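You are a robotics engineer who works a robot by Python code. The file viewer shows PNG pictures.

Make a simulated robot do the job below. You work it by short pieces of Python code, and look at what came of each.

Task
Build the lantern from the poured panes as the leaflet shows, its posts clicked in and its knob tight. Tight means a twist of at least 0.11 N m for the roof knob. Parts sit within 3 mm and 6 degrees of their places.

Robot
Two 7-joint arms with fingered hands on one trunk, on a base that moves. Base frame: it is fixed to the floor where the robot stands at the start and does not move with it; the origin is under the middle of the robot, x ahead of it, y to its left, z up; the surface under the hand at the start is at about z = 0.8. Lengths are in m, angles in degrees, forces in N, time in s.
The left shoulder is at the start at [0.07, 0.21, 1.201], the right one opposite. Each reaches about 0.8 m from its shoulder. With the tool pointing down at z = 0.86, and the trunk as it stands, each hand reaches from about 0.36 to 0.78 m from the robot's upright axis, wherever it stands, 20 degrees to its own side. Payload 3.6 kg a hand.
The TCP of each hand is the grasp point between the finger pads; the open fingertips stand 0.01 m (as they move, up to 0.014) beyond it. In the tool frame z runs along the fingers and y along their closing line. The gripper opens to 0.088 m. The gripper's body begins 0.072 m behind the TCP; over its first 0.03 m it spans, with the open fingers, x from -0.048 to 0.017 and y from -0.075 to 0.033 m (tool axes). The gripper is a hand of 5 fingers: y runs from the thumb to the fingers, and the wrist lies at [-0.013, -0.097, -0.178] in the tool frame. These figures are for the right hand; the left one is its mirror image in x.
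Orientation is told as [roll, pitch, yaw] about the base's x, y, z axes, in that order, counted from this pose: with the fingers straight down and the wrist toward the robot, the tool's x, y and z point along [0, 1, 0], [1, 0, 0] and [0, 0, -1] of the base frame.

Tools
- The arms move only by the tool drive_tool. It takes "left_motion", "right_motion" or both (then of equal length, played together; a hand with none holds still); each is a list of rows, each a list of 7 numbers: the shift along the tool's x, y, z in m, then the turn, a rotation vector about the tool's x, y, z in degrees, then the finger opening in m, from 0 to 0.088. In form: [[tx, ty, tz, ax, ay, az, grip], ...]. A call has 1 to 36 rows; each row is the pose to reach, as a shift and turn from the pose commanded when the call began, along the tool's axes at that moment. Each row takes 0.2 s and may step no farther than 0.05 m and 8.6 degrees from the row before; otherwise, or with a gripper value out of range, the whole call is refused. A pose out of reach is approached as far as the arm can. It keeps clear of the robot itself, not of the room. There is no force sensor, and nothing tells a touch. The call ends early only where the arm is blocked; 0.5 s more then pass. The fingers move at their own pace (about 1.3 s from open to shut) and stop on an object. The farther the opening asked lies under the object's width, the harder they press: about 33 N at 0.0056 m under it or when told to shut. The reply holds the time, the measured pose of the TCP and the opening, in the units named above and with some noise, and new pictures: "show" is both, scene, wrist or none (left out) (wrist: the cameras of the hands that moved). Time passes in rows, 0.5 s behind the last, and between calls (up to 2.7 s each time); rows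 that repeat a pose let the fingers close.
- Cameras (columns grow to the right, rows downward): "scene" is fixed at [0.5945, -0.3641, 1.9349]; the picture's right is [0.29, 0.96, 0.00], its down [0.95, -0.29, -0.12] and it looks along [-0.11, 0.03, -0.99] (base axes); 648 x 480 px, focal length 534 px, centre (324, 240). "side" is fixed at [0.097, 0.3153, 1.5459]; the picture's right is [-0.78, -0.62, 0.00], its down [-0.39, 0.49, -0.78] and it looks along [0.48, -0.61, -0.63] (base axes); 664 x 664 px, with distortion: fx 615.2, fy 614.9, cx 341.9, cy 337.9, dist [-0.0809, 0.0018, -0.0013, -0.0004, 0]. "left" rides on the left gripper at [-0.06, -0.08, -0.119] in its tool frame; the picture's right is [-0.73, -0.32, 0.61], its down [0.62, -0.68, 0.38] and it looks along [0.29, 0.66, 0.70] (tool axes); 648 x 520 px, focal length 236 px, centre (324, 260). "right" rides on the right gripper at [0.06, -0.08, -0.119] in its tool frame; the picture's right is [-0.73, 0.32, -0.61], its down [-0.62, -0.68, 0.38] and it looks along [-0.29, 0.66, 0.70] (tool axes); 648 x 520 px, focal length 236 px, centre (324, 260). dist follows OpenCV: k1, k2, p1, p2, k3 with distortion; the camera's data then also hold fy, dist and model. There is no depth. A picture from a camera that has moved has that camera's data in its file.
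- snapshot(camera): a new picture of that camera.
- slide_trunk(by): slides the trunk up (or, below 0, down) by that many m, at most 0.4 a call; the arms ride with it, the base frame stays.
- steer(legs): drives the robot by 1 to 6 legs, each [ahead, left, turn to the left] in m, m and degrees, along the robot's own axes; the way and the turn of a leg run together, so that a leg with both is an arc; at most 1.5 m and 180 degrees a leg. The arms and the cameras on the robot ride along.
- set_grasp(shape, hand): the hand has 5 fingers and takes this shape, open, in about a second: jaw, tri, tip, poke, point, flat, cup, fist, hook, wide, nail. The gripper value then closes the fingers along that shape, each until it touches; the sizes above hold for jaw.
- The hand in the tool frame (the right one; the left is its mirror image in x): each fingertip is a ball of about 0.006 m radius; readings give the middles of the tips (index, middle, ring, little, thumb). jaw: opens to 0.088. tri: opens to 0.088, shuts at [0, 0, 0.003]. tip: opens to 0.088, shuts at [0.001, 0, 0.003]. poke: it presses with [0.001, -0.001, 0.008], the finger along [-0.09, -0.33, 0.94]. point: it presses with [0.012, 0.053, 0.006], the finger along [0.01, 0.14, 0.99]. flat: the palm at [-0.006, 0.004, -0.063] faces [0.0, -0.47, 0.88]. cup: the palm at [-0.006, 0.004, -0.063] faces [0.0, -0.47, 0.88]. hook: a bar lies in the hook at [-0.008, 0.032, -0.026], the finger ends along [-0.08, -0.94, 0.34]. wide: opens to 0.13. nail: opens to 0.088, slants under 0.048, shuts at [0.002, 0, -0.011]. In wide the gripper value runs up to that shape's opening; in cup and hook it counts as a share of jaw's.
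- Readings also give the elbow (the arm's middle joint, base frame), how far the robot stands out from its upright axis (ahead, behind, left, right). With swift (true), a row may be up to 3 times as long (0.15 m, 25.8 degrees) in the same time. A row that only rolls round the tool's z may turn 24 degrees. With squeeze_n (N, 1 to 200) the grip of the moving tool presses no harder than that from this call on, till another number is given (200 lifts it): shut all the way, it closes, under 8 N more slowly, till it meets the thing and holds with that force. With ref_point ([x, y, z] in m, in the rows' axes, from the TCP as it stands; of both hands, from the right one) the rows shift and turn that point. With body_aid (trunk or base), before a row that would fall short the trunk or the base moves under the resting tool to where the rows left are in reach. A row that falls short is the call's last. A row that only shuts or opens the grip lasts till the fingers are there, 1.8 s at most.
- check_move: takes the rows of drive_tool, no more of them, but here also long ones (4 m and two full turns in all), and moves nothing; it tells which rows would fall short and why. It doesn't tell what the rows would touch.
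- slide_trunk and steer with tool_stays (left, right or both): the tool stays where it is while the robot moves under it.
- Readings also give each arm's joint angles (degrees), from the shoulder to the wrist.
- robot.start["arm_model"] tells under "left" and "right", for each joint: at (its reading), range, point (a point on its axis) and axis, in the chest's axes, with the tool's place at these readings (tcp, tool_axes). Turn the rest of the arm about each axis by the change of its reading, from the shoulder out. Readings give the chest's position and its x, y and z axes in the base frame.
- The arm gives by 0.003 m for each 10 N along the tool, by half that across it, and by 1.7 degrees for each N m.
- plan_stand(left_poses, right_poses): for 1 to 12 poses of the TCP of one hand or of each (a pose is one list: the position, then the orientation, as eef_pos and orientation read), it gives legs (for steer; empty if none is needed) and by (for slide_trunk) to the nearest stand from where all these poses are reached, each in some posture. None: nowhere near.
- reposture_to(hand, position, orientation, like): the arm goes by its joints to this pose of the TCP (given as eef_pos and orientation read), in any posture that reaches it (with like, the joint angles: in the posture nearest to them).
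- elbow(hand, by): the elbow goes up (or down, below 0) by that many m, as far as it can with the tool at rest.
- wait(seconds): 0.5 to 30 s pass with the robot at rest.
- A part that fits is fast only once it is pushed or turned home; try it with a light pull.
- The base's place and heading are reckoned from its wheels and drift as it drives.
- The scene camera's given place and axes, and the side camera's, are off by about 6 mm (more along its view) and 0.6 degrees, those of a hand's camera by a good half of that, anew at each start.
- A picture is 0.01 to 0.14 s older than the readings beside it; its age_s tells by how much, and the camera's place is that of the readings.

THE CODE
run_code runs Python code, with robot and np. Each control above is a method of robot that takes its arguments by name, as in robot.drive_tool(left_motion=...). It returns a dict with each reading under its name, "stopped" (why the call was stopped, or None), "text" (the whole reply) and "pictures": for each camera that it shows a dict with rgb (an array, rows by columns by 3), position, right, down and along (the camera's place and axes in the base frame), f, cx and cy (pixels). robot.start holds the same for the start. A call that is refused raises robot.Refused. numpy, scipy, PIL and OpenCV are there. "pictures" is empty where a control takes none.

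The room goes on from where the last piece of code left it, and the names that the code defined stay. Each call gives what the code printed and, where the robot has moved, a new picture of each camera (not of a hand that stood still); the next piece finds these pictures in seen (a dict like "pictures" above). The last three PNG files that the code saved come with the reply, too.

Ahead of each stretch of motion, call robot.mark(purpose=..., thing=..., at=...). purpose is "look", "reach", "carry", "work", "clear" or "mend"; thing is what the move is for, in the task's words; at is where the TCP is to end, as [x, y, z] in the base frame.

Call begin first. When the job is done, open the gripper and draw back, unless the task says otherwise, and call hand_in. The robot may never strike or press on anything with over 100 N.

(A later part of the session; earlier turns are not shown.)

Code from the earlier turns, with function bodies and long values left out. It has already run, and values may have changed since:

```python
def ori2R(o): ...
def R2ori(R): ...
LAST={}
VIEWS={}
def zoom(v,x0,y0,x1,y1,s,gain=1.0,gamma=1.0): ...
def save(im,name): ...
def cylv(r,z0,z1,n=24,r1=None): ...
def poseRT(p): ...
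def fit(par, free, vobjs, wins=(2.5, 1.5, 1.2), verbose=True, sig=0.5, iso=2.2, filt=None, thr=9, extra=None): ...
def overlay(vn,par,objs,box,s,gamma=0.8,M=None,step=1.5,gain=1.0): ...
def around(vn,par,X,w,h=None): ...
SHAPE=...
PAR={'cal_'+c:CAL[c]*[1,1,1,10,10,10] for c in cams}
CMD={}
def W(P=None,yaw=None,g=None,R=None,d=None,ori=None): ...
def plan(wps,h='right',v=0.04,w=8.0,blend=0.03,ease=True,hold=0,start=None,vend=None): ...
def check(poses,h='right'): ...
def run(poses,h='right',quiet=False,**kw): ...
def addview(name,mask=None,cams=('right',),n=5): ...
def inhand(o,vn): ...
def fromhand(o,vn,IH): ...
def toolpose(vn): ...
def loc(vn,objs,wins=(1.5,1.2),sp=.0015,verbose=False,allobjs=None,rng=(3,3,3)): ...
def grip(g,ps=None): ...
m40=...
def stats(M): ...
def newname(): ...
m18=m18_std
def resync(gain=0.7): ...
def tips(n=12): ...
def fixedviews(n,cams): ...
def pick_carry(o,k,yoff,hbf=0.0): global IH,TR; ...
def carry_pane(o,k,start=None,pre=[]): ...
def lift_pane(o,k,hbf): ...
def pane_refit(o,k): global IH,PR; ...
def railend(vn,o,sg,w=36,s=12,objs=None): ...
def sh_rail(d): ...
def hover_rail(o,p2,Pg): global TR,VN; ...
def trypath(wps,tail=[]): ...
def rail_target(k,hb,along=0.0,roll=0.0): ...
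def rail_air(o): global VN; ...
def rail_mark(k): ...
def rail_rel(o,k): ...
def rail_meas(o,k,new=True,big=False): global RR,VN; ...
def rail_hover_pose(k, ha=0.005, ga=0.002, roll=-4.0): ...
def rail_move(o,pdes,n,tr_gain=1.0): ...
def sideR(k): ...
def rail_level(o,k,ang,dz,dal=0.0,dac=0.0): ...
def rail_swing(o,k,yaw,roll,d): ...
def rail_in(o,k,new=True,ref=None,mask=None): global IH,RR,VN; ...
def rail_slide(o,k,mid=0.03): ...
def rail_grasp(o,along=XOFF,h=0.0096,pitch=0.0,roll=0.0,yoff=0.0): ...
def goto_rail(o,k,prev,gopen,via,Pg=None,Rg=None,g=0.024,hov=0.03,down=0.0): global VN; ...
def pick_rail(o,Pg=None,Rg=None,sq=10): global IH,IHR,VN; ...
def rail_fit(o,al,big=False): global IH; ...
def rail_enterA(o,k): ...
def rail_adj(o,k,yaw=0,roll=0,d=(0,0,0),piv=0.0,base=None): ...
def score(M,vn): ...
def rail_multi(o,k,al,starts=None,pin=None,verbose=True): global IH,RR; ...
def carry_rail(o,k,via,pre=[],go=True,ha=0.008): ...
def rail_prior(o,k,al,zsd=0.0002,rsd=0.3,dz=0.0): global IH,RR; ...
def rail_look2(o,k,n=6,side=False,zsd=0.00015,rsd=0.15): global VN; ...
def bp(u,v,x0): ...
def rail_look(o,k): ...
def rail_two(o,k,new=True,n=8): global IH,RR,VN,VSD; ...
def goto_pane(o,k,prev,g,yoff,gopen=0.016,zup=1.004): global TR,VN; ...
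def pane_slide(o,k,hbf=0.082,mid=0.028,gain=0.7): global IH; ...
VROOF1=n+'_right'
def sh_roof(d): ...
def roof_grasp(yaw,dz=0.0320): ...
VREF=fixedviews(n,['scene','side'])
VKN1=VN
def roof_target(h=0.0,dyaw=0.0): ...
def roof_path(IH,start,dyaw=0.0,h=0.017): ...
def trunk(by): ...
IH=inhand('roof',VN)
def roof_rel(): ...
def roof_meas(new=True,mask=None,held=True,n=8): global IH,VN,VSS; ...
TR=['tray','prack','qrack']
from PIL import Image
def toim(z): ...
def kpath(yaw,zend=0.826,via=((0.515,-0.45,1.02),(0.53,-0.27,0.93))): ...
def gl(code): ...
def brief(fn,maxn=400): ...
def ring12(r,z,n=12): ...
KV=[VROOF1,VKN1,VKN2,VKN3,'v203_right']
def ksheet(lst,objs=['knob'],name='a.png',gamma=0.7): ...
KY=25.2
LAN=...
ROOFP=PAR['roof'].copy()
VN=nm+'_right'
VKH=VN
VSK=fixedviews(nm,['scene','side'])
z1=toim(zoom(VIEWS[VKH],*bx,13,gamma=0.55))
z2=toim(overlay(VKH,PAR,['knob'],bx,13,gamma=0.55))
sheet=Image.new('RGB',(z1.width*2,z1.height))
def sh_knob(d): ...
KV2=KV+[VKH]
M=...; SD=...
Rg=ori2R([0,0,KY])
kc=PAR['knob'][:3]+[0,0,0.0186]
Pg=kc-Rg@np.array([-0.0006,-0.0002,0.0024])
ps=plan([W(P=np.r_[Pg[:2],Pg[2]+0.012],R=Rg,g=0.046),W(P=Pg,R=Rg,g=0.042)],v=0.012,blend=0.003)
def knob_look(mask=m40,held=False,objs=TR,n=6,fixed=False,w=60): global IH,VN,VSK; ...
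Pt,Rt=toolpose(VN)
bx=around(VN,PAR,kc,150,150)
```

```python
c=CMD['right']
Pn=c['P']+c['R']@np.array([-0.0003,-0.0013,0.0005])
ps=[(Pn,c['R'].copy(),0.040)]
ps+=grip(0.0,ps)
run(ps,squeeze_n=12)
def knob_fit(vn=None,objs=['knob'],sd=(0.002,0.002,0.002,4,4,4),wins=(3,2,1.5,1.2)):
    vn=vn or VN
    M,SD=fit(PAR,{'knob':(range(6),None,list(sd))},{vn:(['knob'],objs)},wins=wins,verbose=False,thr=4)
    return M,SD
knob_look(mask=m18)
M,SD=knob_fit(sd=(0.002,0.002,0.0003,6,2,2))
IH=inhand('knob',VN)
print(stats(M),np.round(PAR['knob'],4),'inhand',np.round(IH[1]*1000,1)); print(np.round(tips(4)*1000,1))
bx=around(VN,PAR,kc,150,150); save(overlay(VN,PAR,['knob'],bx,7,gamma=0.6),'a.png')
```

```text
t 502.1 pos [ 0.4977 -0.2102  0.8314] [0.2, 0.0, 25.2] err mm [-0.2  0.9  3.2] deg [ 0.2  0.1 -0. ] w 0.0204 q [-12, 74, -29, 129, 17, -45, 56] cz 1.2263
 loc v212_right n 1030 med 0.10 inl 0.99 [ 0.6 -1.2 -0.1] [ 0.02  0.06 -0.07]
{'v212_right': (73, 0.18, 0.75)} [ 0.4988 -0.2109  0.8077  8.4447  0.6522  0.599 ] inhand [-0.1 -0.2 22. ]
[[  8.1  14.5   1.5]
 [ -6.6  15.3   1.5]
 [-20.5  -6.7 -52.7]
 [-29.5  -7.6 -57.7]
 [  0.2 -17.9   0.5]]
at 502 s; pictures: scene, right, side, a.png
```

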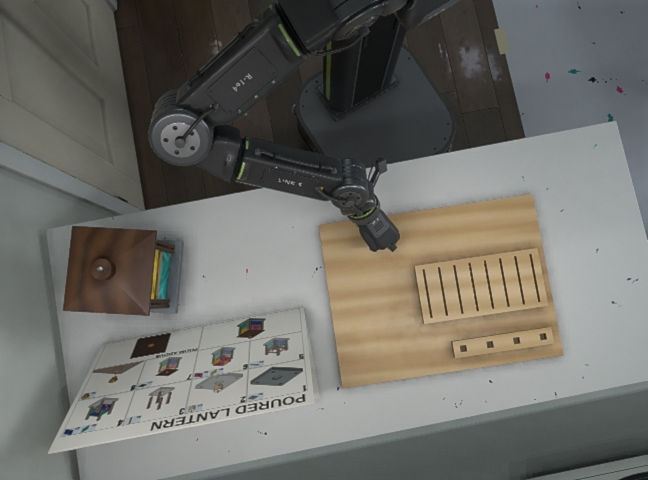

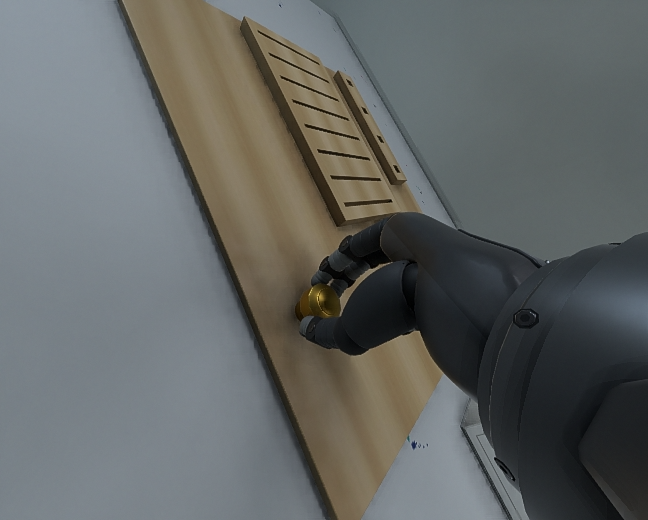

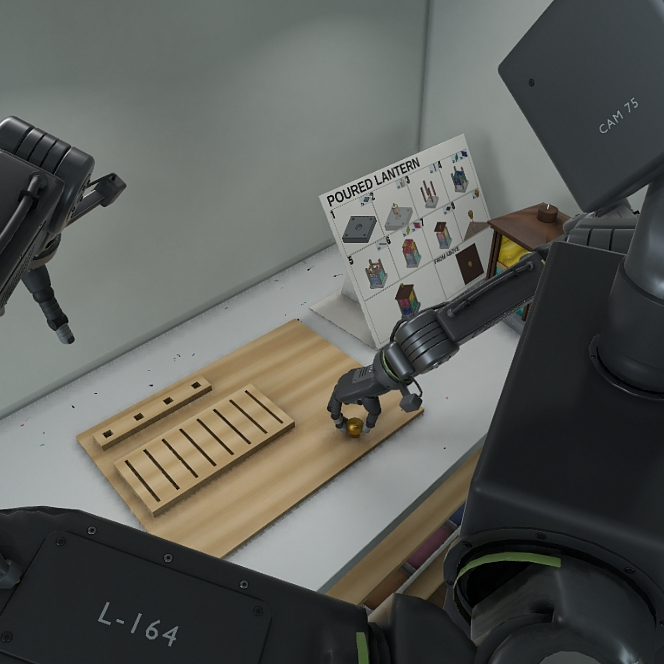

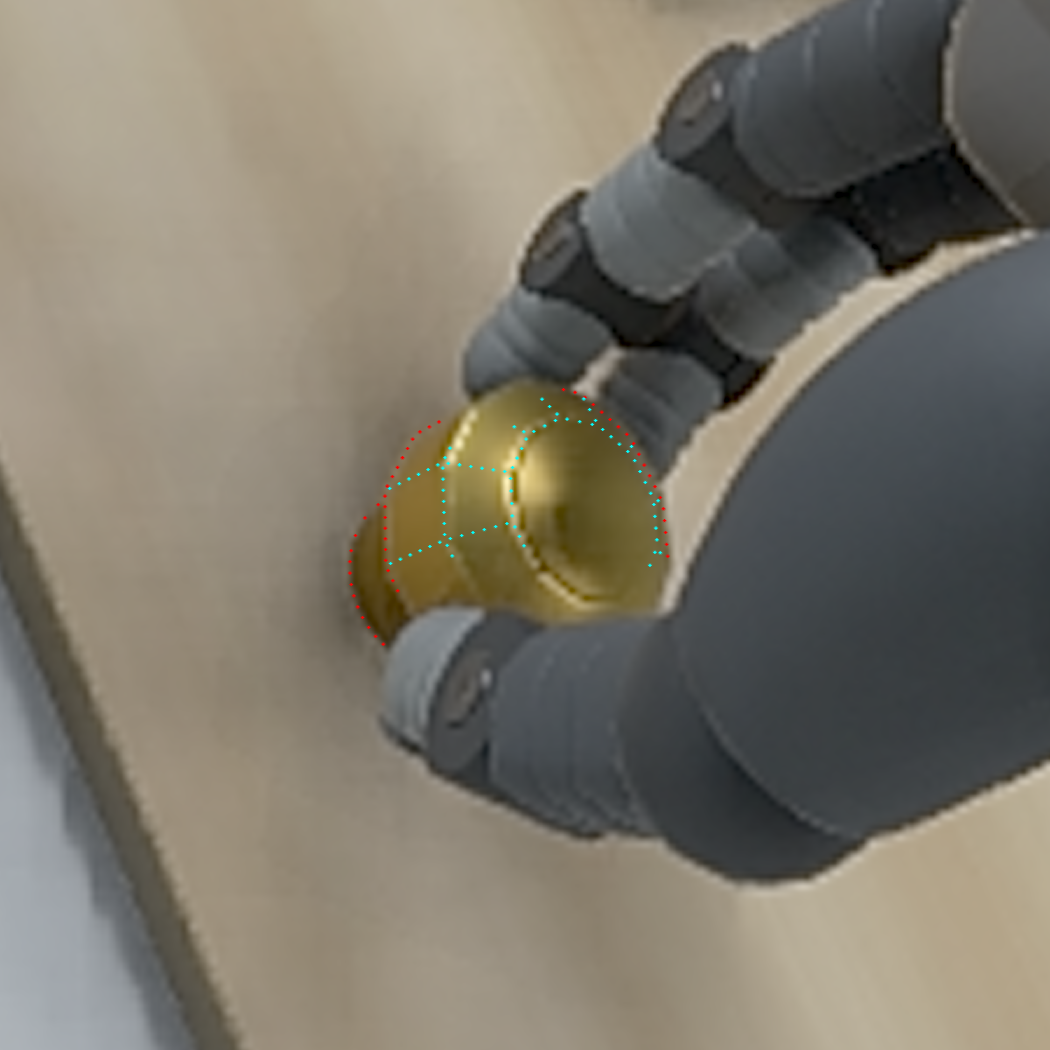

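```python
c=CMD['right']; P0=c['P'].copy()
Xs=ROOFP[:3]+poseRT(ROOFP)[0]@np.array([0,0,PAR['d_roof'][-1]]) if poseRT(ROOFP)[0].shape==(3,3) else None
print(PAR['d_roof'],ROOFP,Xs)
robot.mark(purpose='carry',thing='knob',at=[float(Xs[0]),float(Xs[1]),float(Xs[2]+0.018)])
ps=plan([W(P=P0+[0,0,0.008]),W(P=P0+[0.001,-0.003,0.03])],v=0.012,blend=0.002,g=None) if False else plan([W(P=P0+[0,0,0.008]),W(P=P0+[0.001,-0.003,0.03])],v=0.012,blend=0.002)
run(ps)
nm=newname(); addview(nm,m18,('right',),n=6); VN=nm+'_right'
fromhand('knob',VN,IH); loc(VN,TR,allobjs=TR+['knob']); fromhand('knob',VN,IH)
M,SD=knob_fit(sd=(0.001,0.001,0.001,4,3,3))
IH1=inhand('knob',VN)
print(stats(M),np.round(PAR['knob'],4),'inhand',np.round(IH1[1]*1000,1))
bx=around(VN,PAR,PAR['knob'][:3]+[0,0,0.018],150,150); save(overlay(VN,PAR,['knob'],bx,7,gamma=0.6),'a.png')
d_=np.abs(VIEWS[VN]['f32']-VIEWS['v212_right']['f32'])
z1=toim(zoom(VIEWS['v212_right'],280,265,360,345,9,gamma=0.6)); z2=toim(zoom(VIEWS[VN],280,265,360,345,9,gamma=0.6))
sheet=Image.new('RGB',(z1.width*2,z1.height)); sheet.paste(z1,(0,0)); sheet.paste(z2,(z1.width,0)); sheet.save('b.png')
```

```text
[0.075  0.0038 0.0174 0.0223 0.0389 0.003  0.0489] [  0.4381  -0.7065   0.985  -19.9412   0.0201   0.0575] [ 0.4381 -0.7065  1.0339]
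t 503.7 pos [ 0.4977 -0.2135  0.8597] [0.2, 0.0, 25.2] err mm [-1.2  0.6  1.5] deg [ 0.2  0.1 -0. ] w 0.0195 q [-14, 80, -26, 133, 20, -45, 60] cz 1.2263
 loc v213_right n 1073 med 0.10 inl 0.99 [-0.4 -1.1  1.3] [-0.02 -0.09 -0.07]
{'v213_right': (74, 0.17, 0.82)} [ 0.4982 -0.214   0.8373  9.2355  1.4315  1.0501] inhand [ 0.3 -0.4 22.2]
at 504 s; pictures: scene, right, side, a.png, b.png
```

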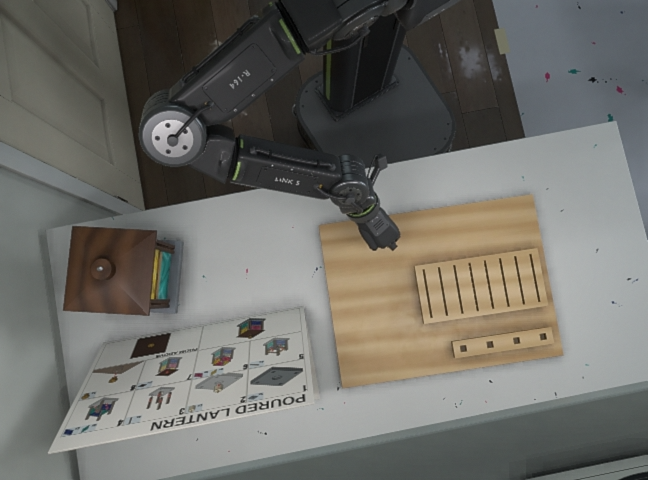

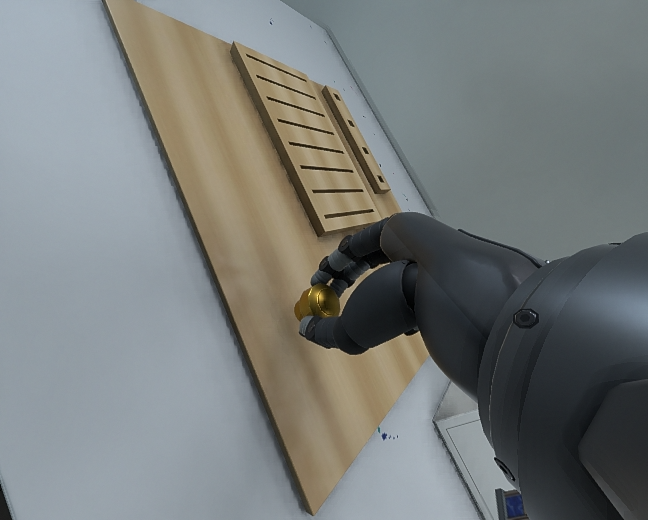

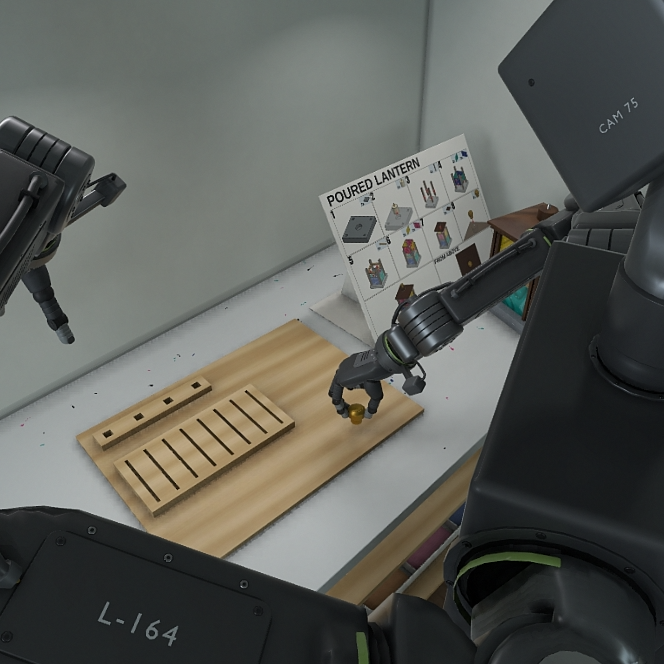

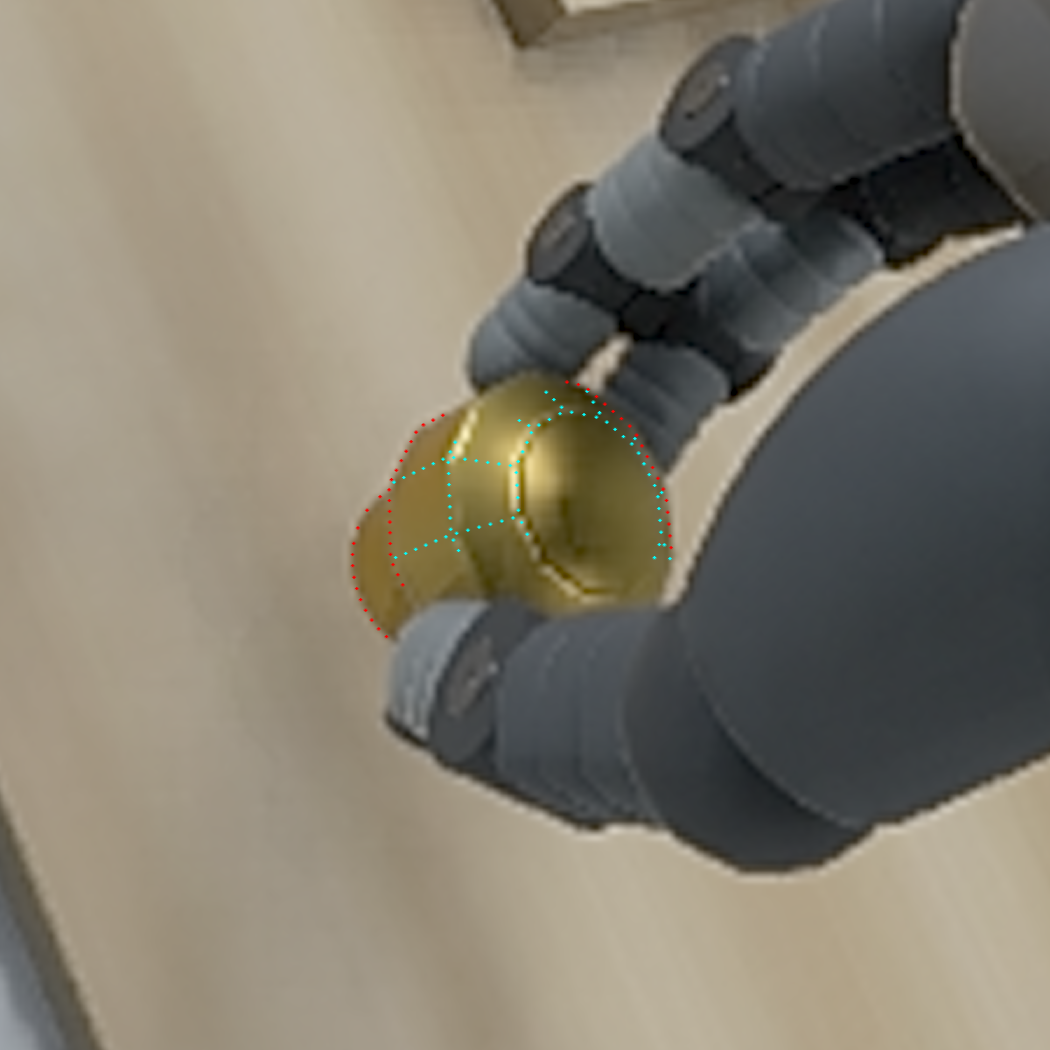

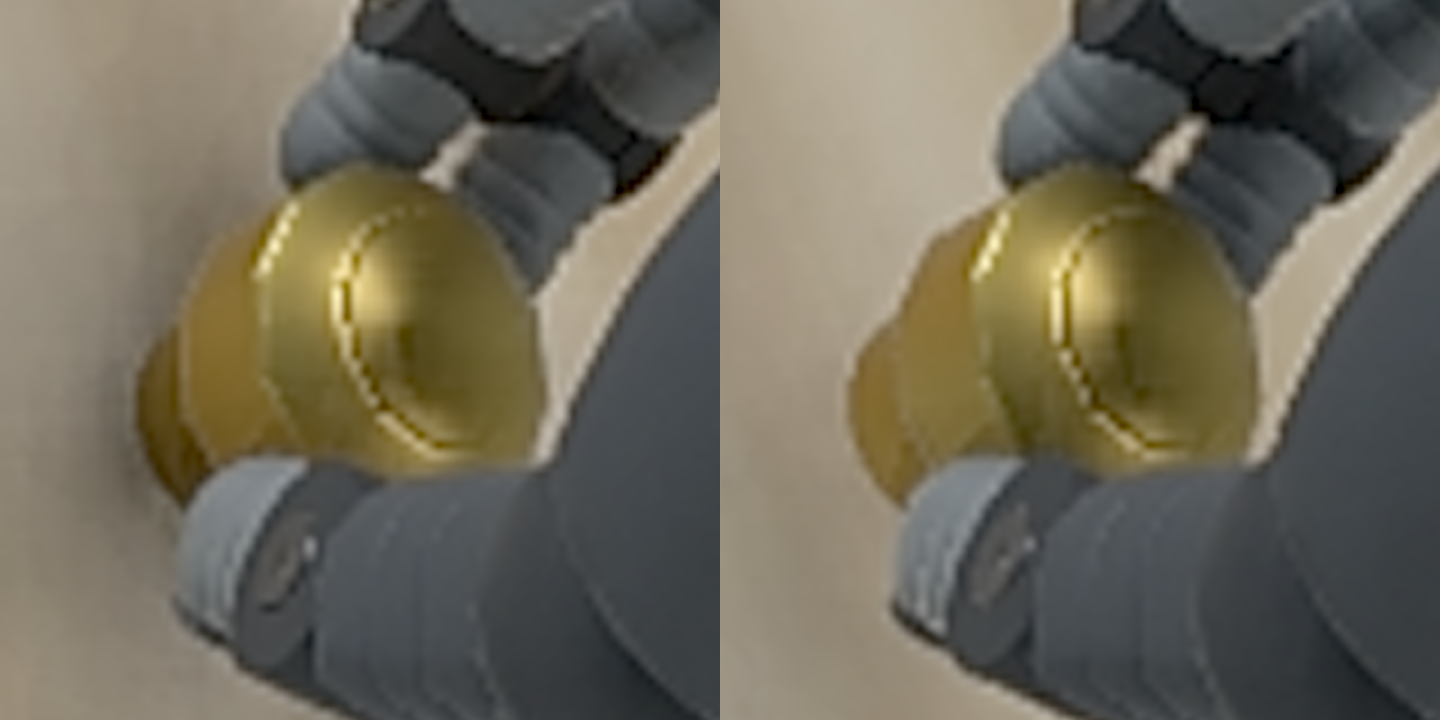

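```python
IH=IH1
def knob_path(y0,h=0.009):
    Rf=ori2R([0,0,y0]); Pf=Xs+[0,0,h]-Rf@IH[1]
    return plan([W(P=np.array([0.507,-0.26,0.925]),yaw=25),W(P=np.array([0.503,-0.46,1.04]),yaw=25+(y0-25)*0.3),W(P=Pf+[0.018,0.05,0.016],yaw=25+(y0-25)*0.85),W(P=Pf+[0.002,0.005,0.008],R=Rf),W(P=Pf,R=Rf)],blend=0.02),Pf
for y0 in [25,30,35,40,50]:
    ps,Pf=knob_path(y0)
    turn=[(Pf-[0,0,0.014],ori2R([0,0,y]),0.0) for y in np.arange(y0,-200,-20)]
    t=check(ps+turn); print(y0,len(ps),len(turn),t[:420].replace('\n',' | ')); print()
```

```text
25 17 12 right hand would fall short: row 28, 29 (row 28: joint 5, 6 at its end (1 is at the shoulder); short by 0.001 m and 5.0 degrees; no clear posture reaches the last pose from here; it does with the base 0.0 m ahead and -0.1 to the left; it does with the tool turned by [-13.0, -8.0, 0.0] degrees about the base axes; with body_aid the robot looks for a place from which the rows are in reach) | right fingertips at the last 

30 17 12 right hand would fall short: row 29 (row 29: joint 5, 6 at its end (1 is at the shoulder); short by 0.002 m and 19.0 degrees; no clear posture reaches the last pose from here; it does with the base 0.0 m ahead and -0.1 to the left; it does with the tool turned by [-12.0, -9.0, 0.0] degrees about the base axes; with body_aid the robot looks for a place from which the rows are in reach) | right fingertips at the last pos

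35 17 12 right hand would fall short: row 29 (row 29: joint 5, 6 at its end (1 is at the shoulder); short by 0.003 m and 15.0 degrees; no clear posture reaches the last pose from here; it does with the base 0.0 m ahead and -0.1 to the left; it does with the tool turned by [-11.0, -10.0, 0.0] degrees about the base axes; with body_aid the robot looks for a place from which the rows are in reach) | right fingertips at the last po

40 17 12 right hand would fall short: row 16, 17, 18, 25, 26, 27, 28, 29 (row 16: joint 6 at its end (1 is at the shoulder); short by 0.011 m and 1.0 degrees; no clear posture reaches the last pose from here; it does with the base 0.1 m ahead and 0.0 to the left; it does with the tool turned by [0.0, -15.0, 0.0] degrees about the base axes; with body_aid the robot looks for a place from which the rows are in reach) | right fing

50 17 13 right hand would fall short: row 15, 16, 17, 18, 19, 26, 27, 28, 29, 30 (row 15: joint 6 at its end (1 is at the shoulder); short by 0.016 m and 2.0 degrees; no clear posture reaches the last pose from here; it does with the base 0.0 m ahead and -0.1 to the left; it does with the tool turned by [-12.0, -9.0, 0.0] degrees about the base axes; with body_aid the robot looks for a place from which the rows are in reach) |
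at 504 s; pictures: scene, side
```

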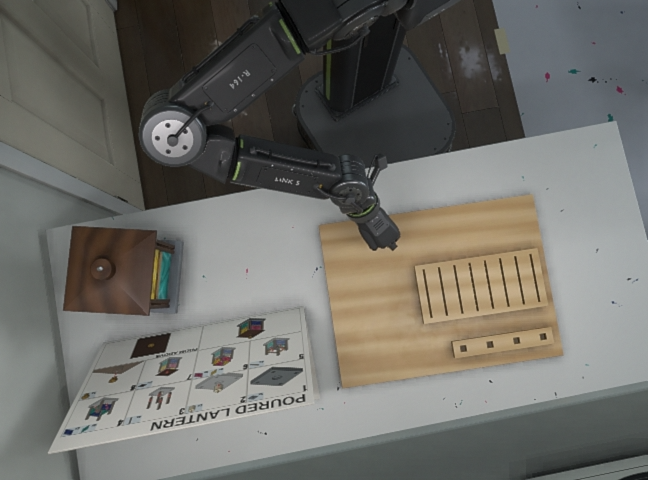

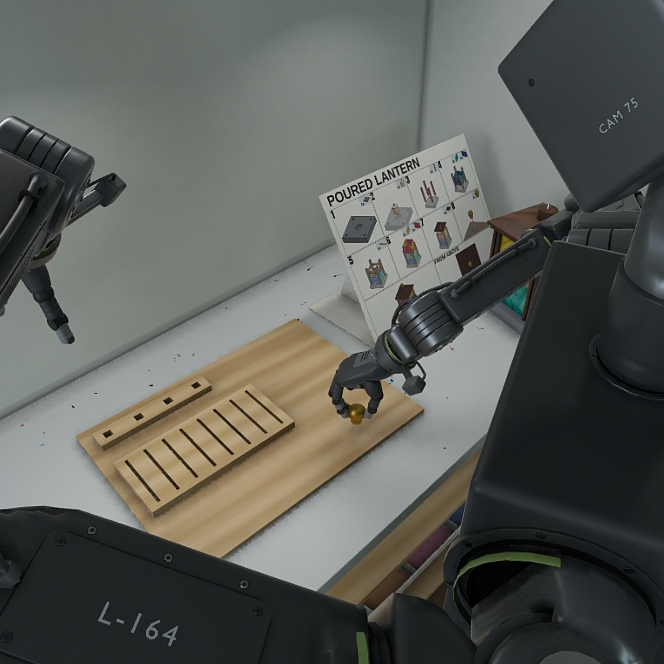

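```python
print(LAST['clock'],LAST['right_eef_pos'],LAST['right_orientation'],LAST['right_width'],np.round(CMD['right']['P'],4),CMD['right']['g'])
ps,Pf=knob_path(28)
print(check(ps)[:40])
for p in ps:
    kb=p[0]+p[1]@IH[1]
    print(np.round(kb,3),np.round(R2ori(p[1]),1),p[2],'dist to stud %.3f'%np.linalg.norm(kb[:2]-Xs[:2]))
```

```text
503.7 [0.4977, -0.2135, 0.8597] [0.2, 0.0, 25.2] 0.0195 [ 0.4989 -0.2141  0.8582] 0.0
every row is in reach
right fingertips a
[ 0.5   -0.224  0.851] [ 0.   0.  25.2] 0.0 dist to stud 0.486
[ 0.504 -0.245  0.882] [ 0.   0.  25.1] 0.0 dist to stud 0.466
[ 0.506 -0.27   0.909] [ 0.  0. 25.] 0.0 dist to stud 0.442
[ 0.506 -0.302  0.927] [ 0.   0.  25.2] 0.0 dist to stud 0.410
[ 0.505 -0.335  0.946] [ 0.   0.  25.3] 0.0 dist to stud 0.378
[ 0.504 -0.367  0.965] [ 0.   0.  25.5] 0.0 dist to stud 0.346
[ 0.504 -0.399  0.983] [ 0.   0.  25.6] 0.0 dist to stud 0.314
[ 0.503 -0.432  1.002] [ 0.   0.  25.8] 0.0 dist to stud 0.282
[ 0.501 -0.465  1.018] [ 0.   0.  25.9] 0.0 dist to stud 0.250
[ 0.493 -0.5    1.026] [ 0.   0.  26.2] 0.0 dist to stud 0.214
[ 0.485 -0.536  1.034] [ 0.   0.  26.5] 0.0 dist to stud 0.177
[ 0.476 -0.571  1.041] [ 0.   0.  26.8] 0.0 dist to stud 0.140
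[ 0.468 -0.607  1.049] [ 0.   0.  27.1] 0.0 dist to stud 0.104
[ 0.459 -0.643  1.056] [ 0.   0.  27.4] 0.0 dist to stud 0.067
[ 0.449 -0.678  1.055] [ 0.   0.  27.8] 0.0 dist to stud 0.031
[ 0.441 -0.699  1.049] [ 0.  0. 28.] 0.0 dist to stud 0.008
[ 0.438 -0.707  1.043] [ 0.  0. 28.] 0.0 dist to stud 0.000
at 504 s; pictures: scene, side
```

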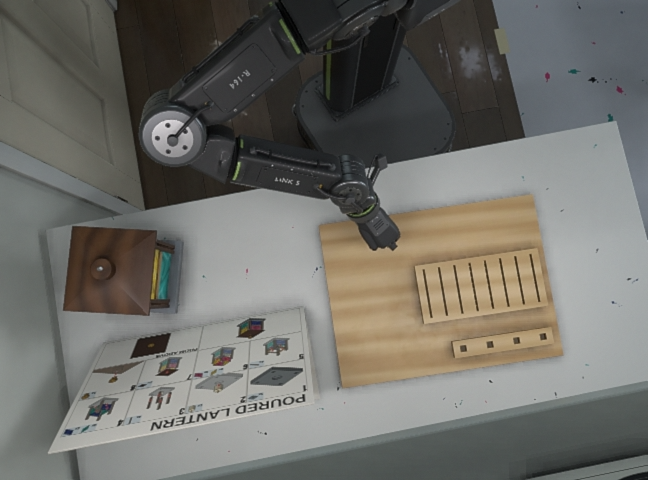

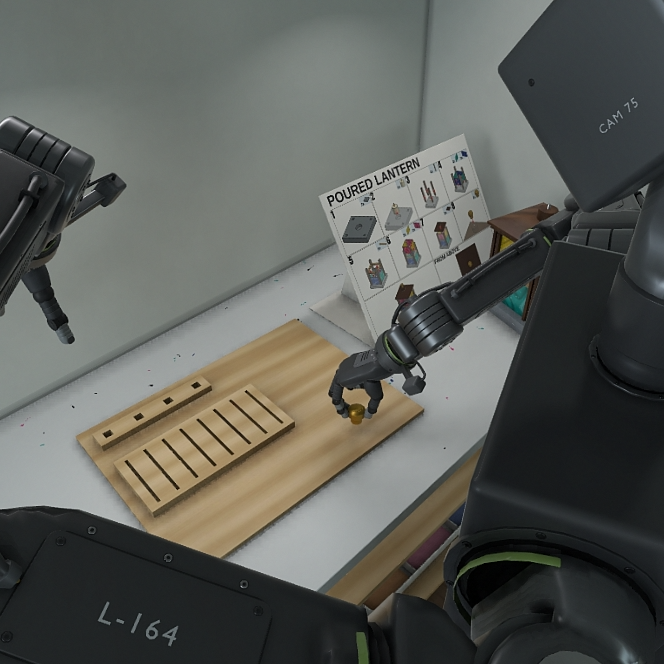

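```python
ps,Pf=knob_path(28,h=0.010)
run(ps)
PAR['roof']=ROOFP.copy()
BASEP=PAR['base'].copy()
KLOG=[]
def knob_meas(new=True,mask=None,held=True,n=6,kfit=True,pics=True,kw=(3,2,1.5,1.2)):
    global VN,VSS,IH
    if new:
        nm=newname(); addview(nm,m18 if mask is None else mask,('right','scene','side'),n=n); VN=nm+'_right'; VSS=fixedviews(nm,['scene','side'])
        for v_,r_ in zip(VSS,VREF): PAR['v_'+v_]=PAR['v_'+r_].copy()
    al=LAN+['knob']
    if held: fromhand('knob',VN,IH)
    M,SD=fit(PAR,{'roof':(range(6),None,[0.003,0.003,0.001,3,1,1])},{v_:(['roof'],al) for v_ in VSS},wins=(2,1.5,1.2),verbose=False,thr=5)
    rp=PAR['roof']
    print(' roof(fixed) moved mm',np.round((rp[:3]-ROOFP[:3])*1000,1),'yaw,roll,pitch',np.round(rp[3:]-ROOFP[3:],2),stats(M))
    loc(VN,['roof'],allobjs=al)
    if held: fromhand('knob',VN,IH)
    if kfit:
        M,SD=fit(PAR,{'knob':(range(6),None,[0.001,0.001,0.001,4,2,2])},{VN:(['knob'],al)},wins=kw,verbose=False,thr=4)
        if held: IH=inhand('knob',VN)
    Rr,tr=poseRT(rp); top=tr+Rr@np.array([0,0,PAR['d_roof'][4]])
    k=PAR['knob']; Pt,Rt=toolpose(VN)
    print(' knob bottom - boss top mm',np.round((k[:3]-top)*1000,2),'yaw,roll,pitch',np.round(k[3:],1),stats(M) if kfit else '','inhand',np.round(inhand('knob',VN)[1]*1000,1))
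    print(' tool - boss top',np.round((Pt-top)*1000,2),'ori',np.round(R2ori(Rt),1),'tool-cmd',np.round((Pt-CMD['right']['P'])*1000,1))
    KLOG.append(dict(vn=VN,vss=VSS,roof=rp.copy(),knob=k.copy(),Pt=Pt,Rt=Rt,cmd=dict(CMD['right']),top=top,q=LAST['right_joint angles'],pos=LAST['right_eef_pos']))
    if pics:
        bx=around(VN,PAR,k[:3]+[0,0,0.008],110,110)
        z1=toim(zoom(VIEWS[VN],*bx,7,gamma=0.6)); z2=toim(overlay(VN,PAR,['roof','knob'],bx,7,gamma=0.6))
        sheet=Image.new('RGB',(1540,1400)); sheet.paste(z1,(0,0)); sheet.paste(z2,(770,0))
        bx=around(VSS[1],PAR,k[:3]+[0,0,0.006],44,44)
        z1=toim(zoom(VIEWS[VSS[1]],*bx,14,gamma=0.7)); z2=toim(overlay(VSS[1],PAR,['roof','knob'],bx,14,gamma=0.7))
        sheet.paste(z1,(0,775)); sheet.paste(z2,(770,775)); sheet.save('a.png')
    return top
top=knob_meas()
save(overlay(VN,PAR,LAN+['knob'],(100,200,420,520),4,gamma=0.6),'b.png')
```

```text
t 507.5 pos [ 0.4374 -0.706   1.0706] [0.0, 0.0, 28.1] err mm [-1.2  0.7  4.5] deg [0.  0.  0.1] w 0.0197 q [25, 116, -85, 49, 7, 74, 79] cz 1.2241
 roof(fixed) moved mm [-0.   0.   0.4] yaw,roll,pitch [-0.1   0.01 -0.1 ] {'v214_scene': (243, 0.14, 0.92), 'v214_side': (140, 0.16, 0.84)}
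 loc v214_right n 351 med 0.09 inl 0.94 [-0.3  0.1  1.4] [ 0.14  0.09 -0.03]
 knob bottom - boss top mm [-1.56  1.51 24.05] yaw,roll,pitch [9.9 0.9 1.3] {'v214_right': (64, 0.14, 0.83)} inhand [ 0.6 -0.3 21.9]
 tool - boss top [-1.02  1.09 45.9 ] ori [ 0.1  0.1 28. ] tool-cmd [-1.6  1.2  4.2]
at 508 s; pictures: scene, right, side, a.png, b.png
```

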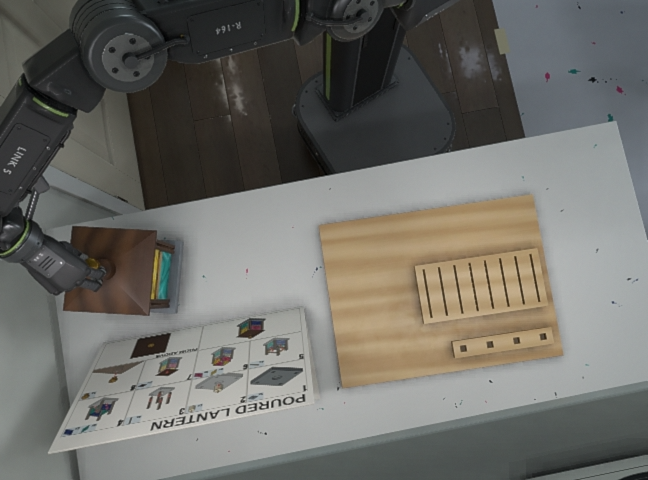

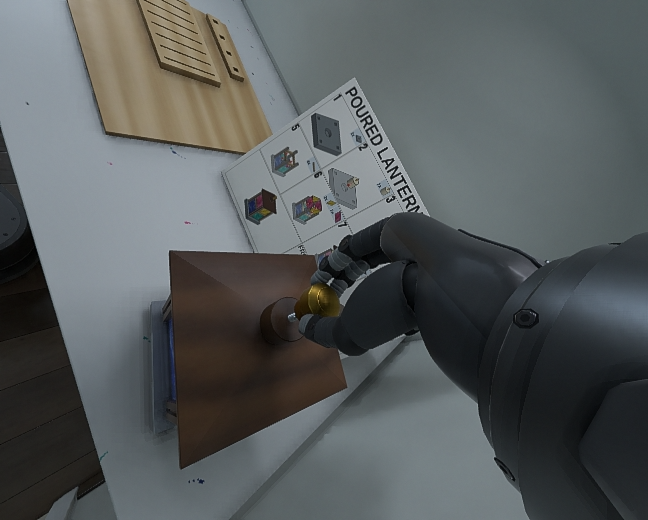

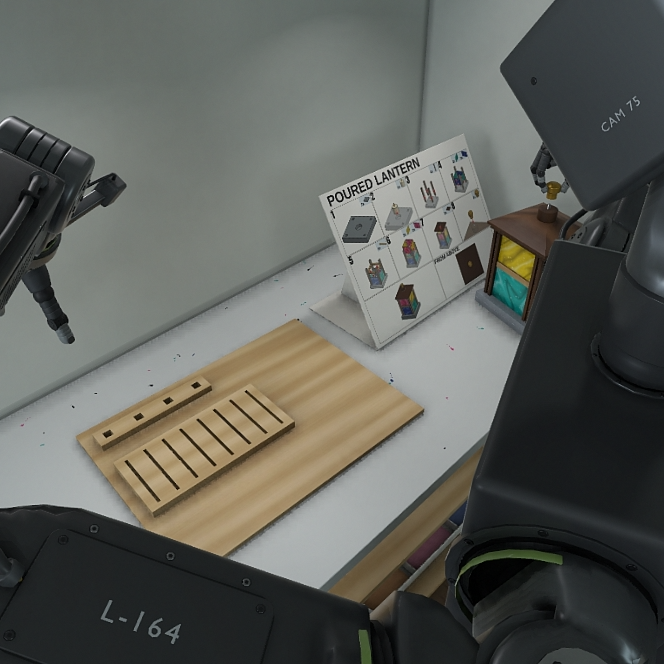

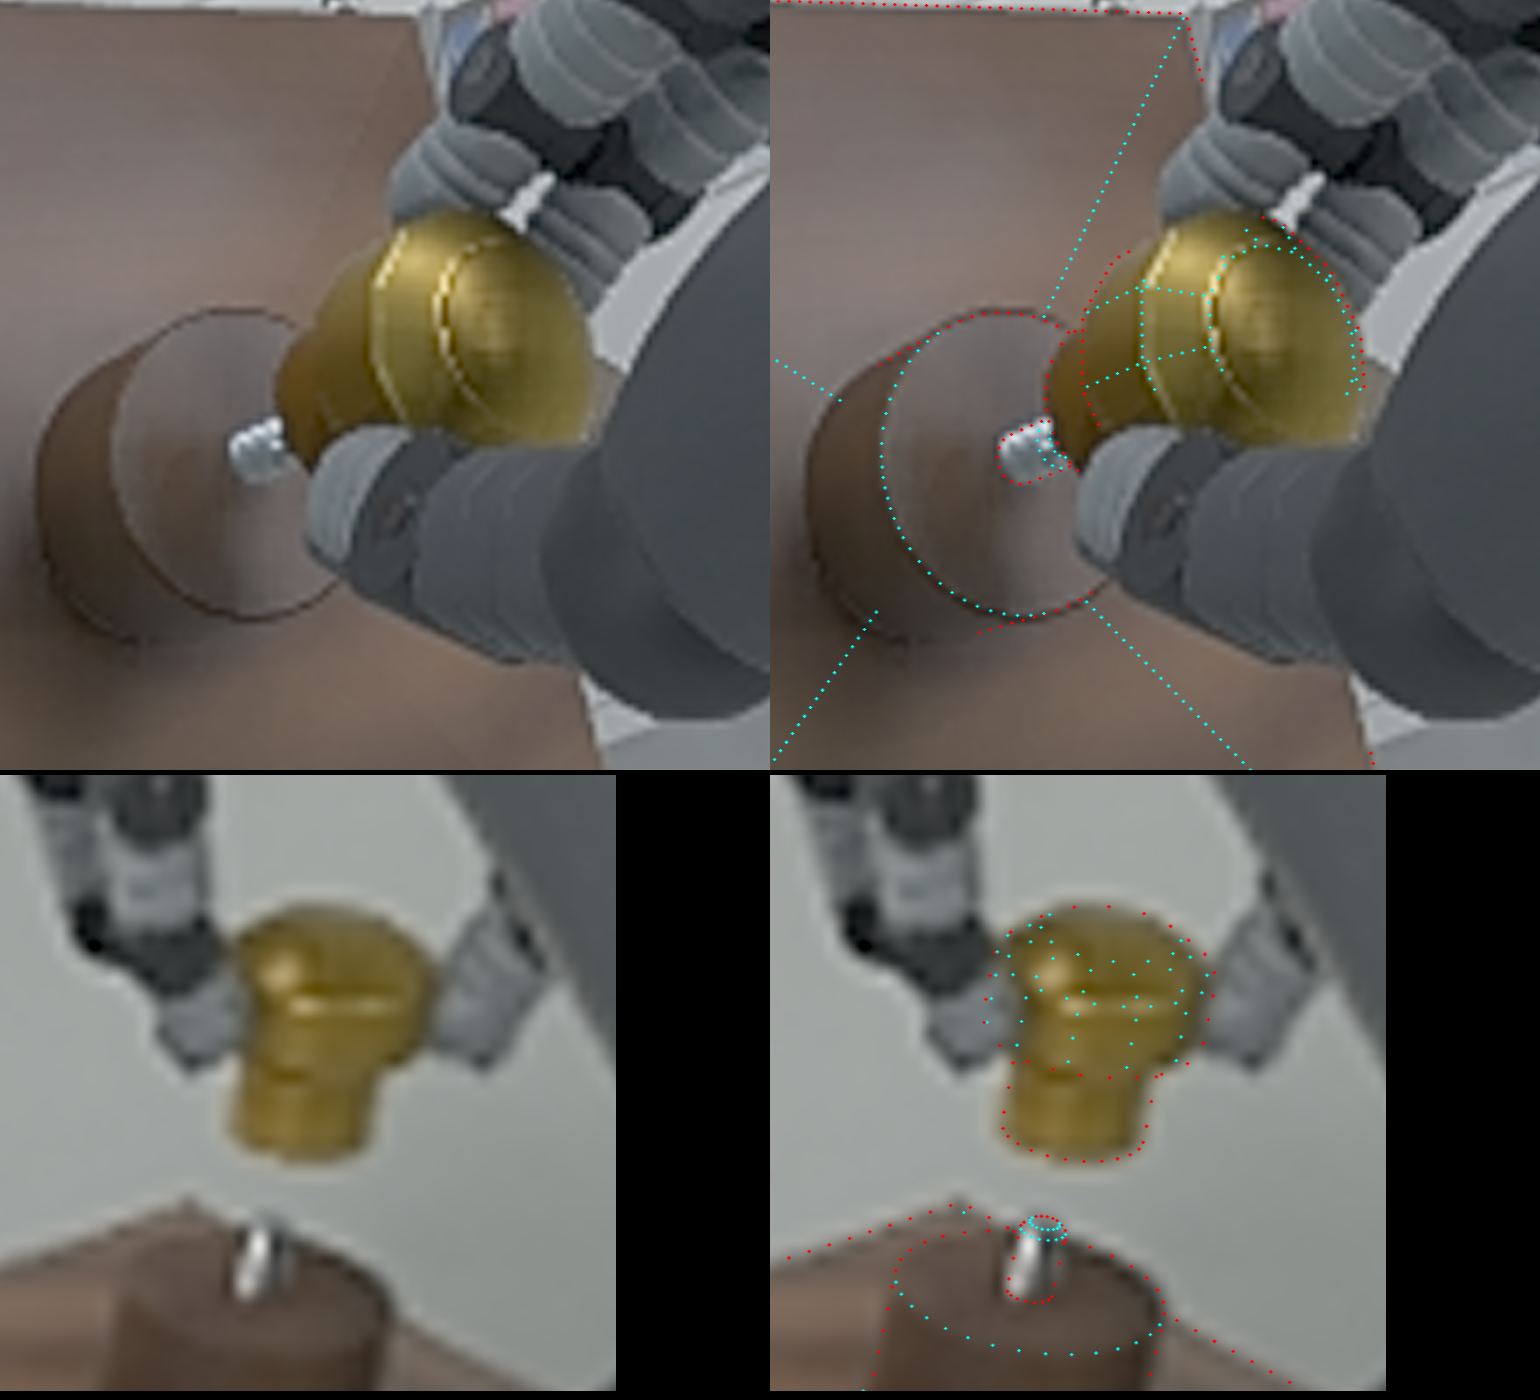

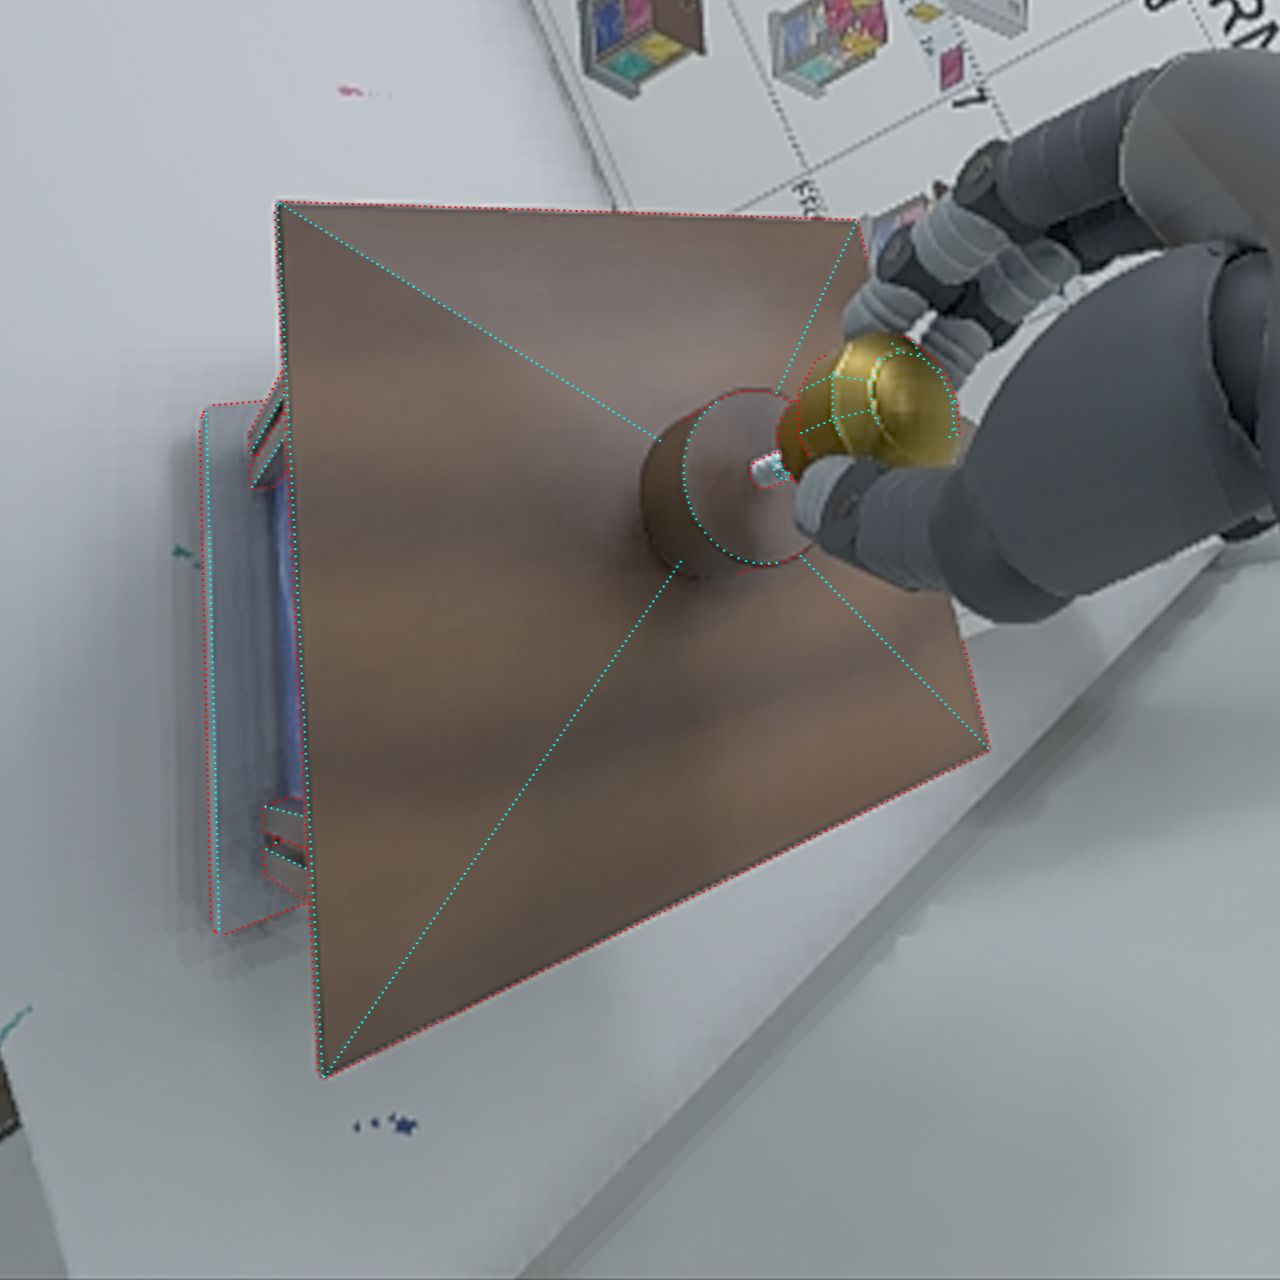

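```python
c=CMD['right']; P0=c['P'].copy()
ps=plan([W(P=P0+[0.0013,-0.0013,-0.006]),W(P=P0+[0.0014,-0.0014,-0.0118])],v=0.005,blend=0.001)
run(ps)
top=knob_meas()
```

```text
t 508.9 pos [ 0.439  -0.7088  1.0577] [0.0, 0.1, 28.1] err mm [-1.  -0.7  3.4] deg [-0.   0.1  0.1] w 0.02 q [25, 114, -86, 48, 7, 74, 78] cz 1.2241
 roof(fixed) moved mm [-0.   0.   0.5] yaw,roll,pitch [-0.1   0.05 -0.05] {'v215_scene': (225, 0.14, 0.95), 'v215_side': (139, 0.15, 0.83)}
 loc v215_right n 347 med 0.07 inl 0.96 [-0.2 -0.1 -0.2] [-0.    0.06  0.02]
 knob bottom - boss top mm [ 0.7  -1.51 11.71] yaw,roll,pitch [9.3 0.7 1.6] {'v215_right': (74, 0.2, 0.85)} inhand [ 0.2 -0.3 21.6]
 tool - boss top [ 1.13 -1.52 33.31] ori [ 0.   0.2 28. ] tool-cmd [-0.8  0.   3.5]
at 509 s; pictures: scene, right, side, a.png
```

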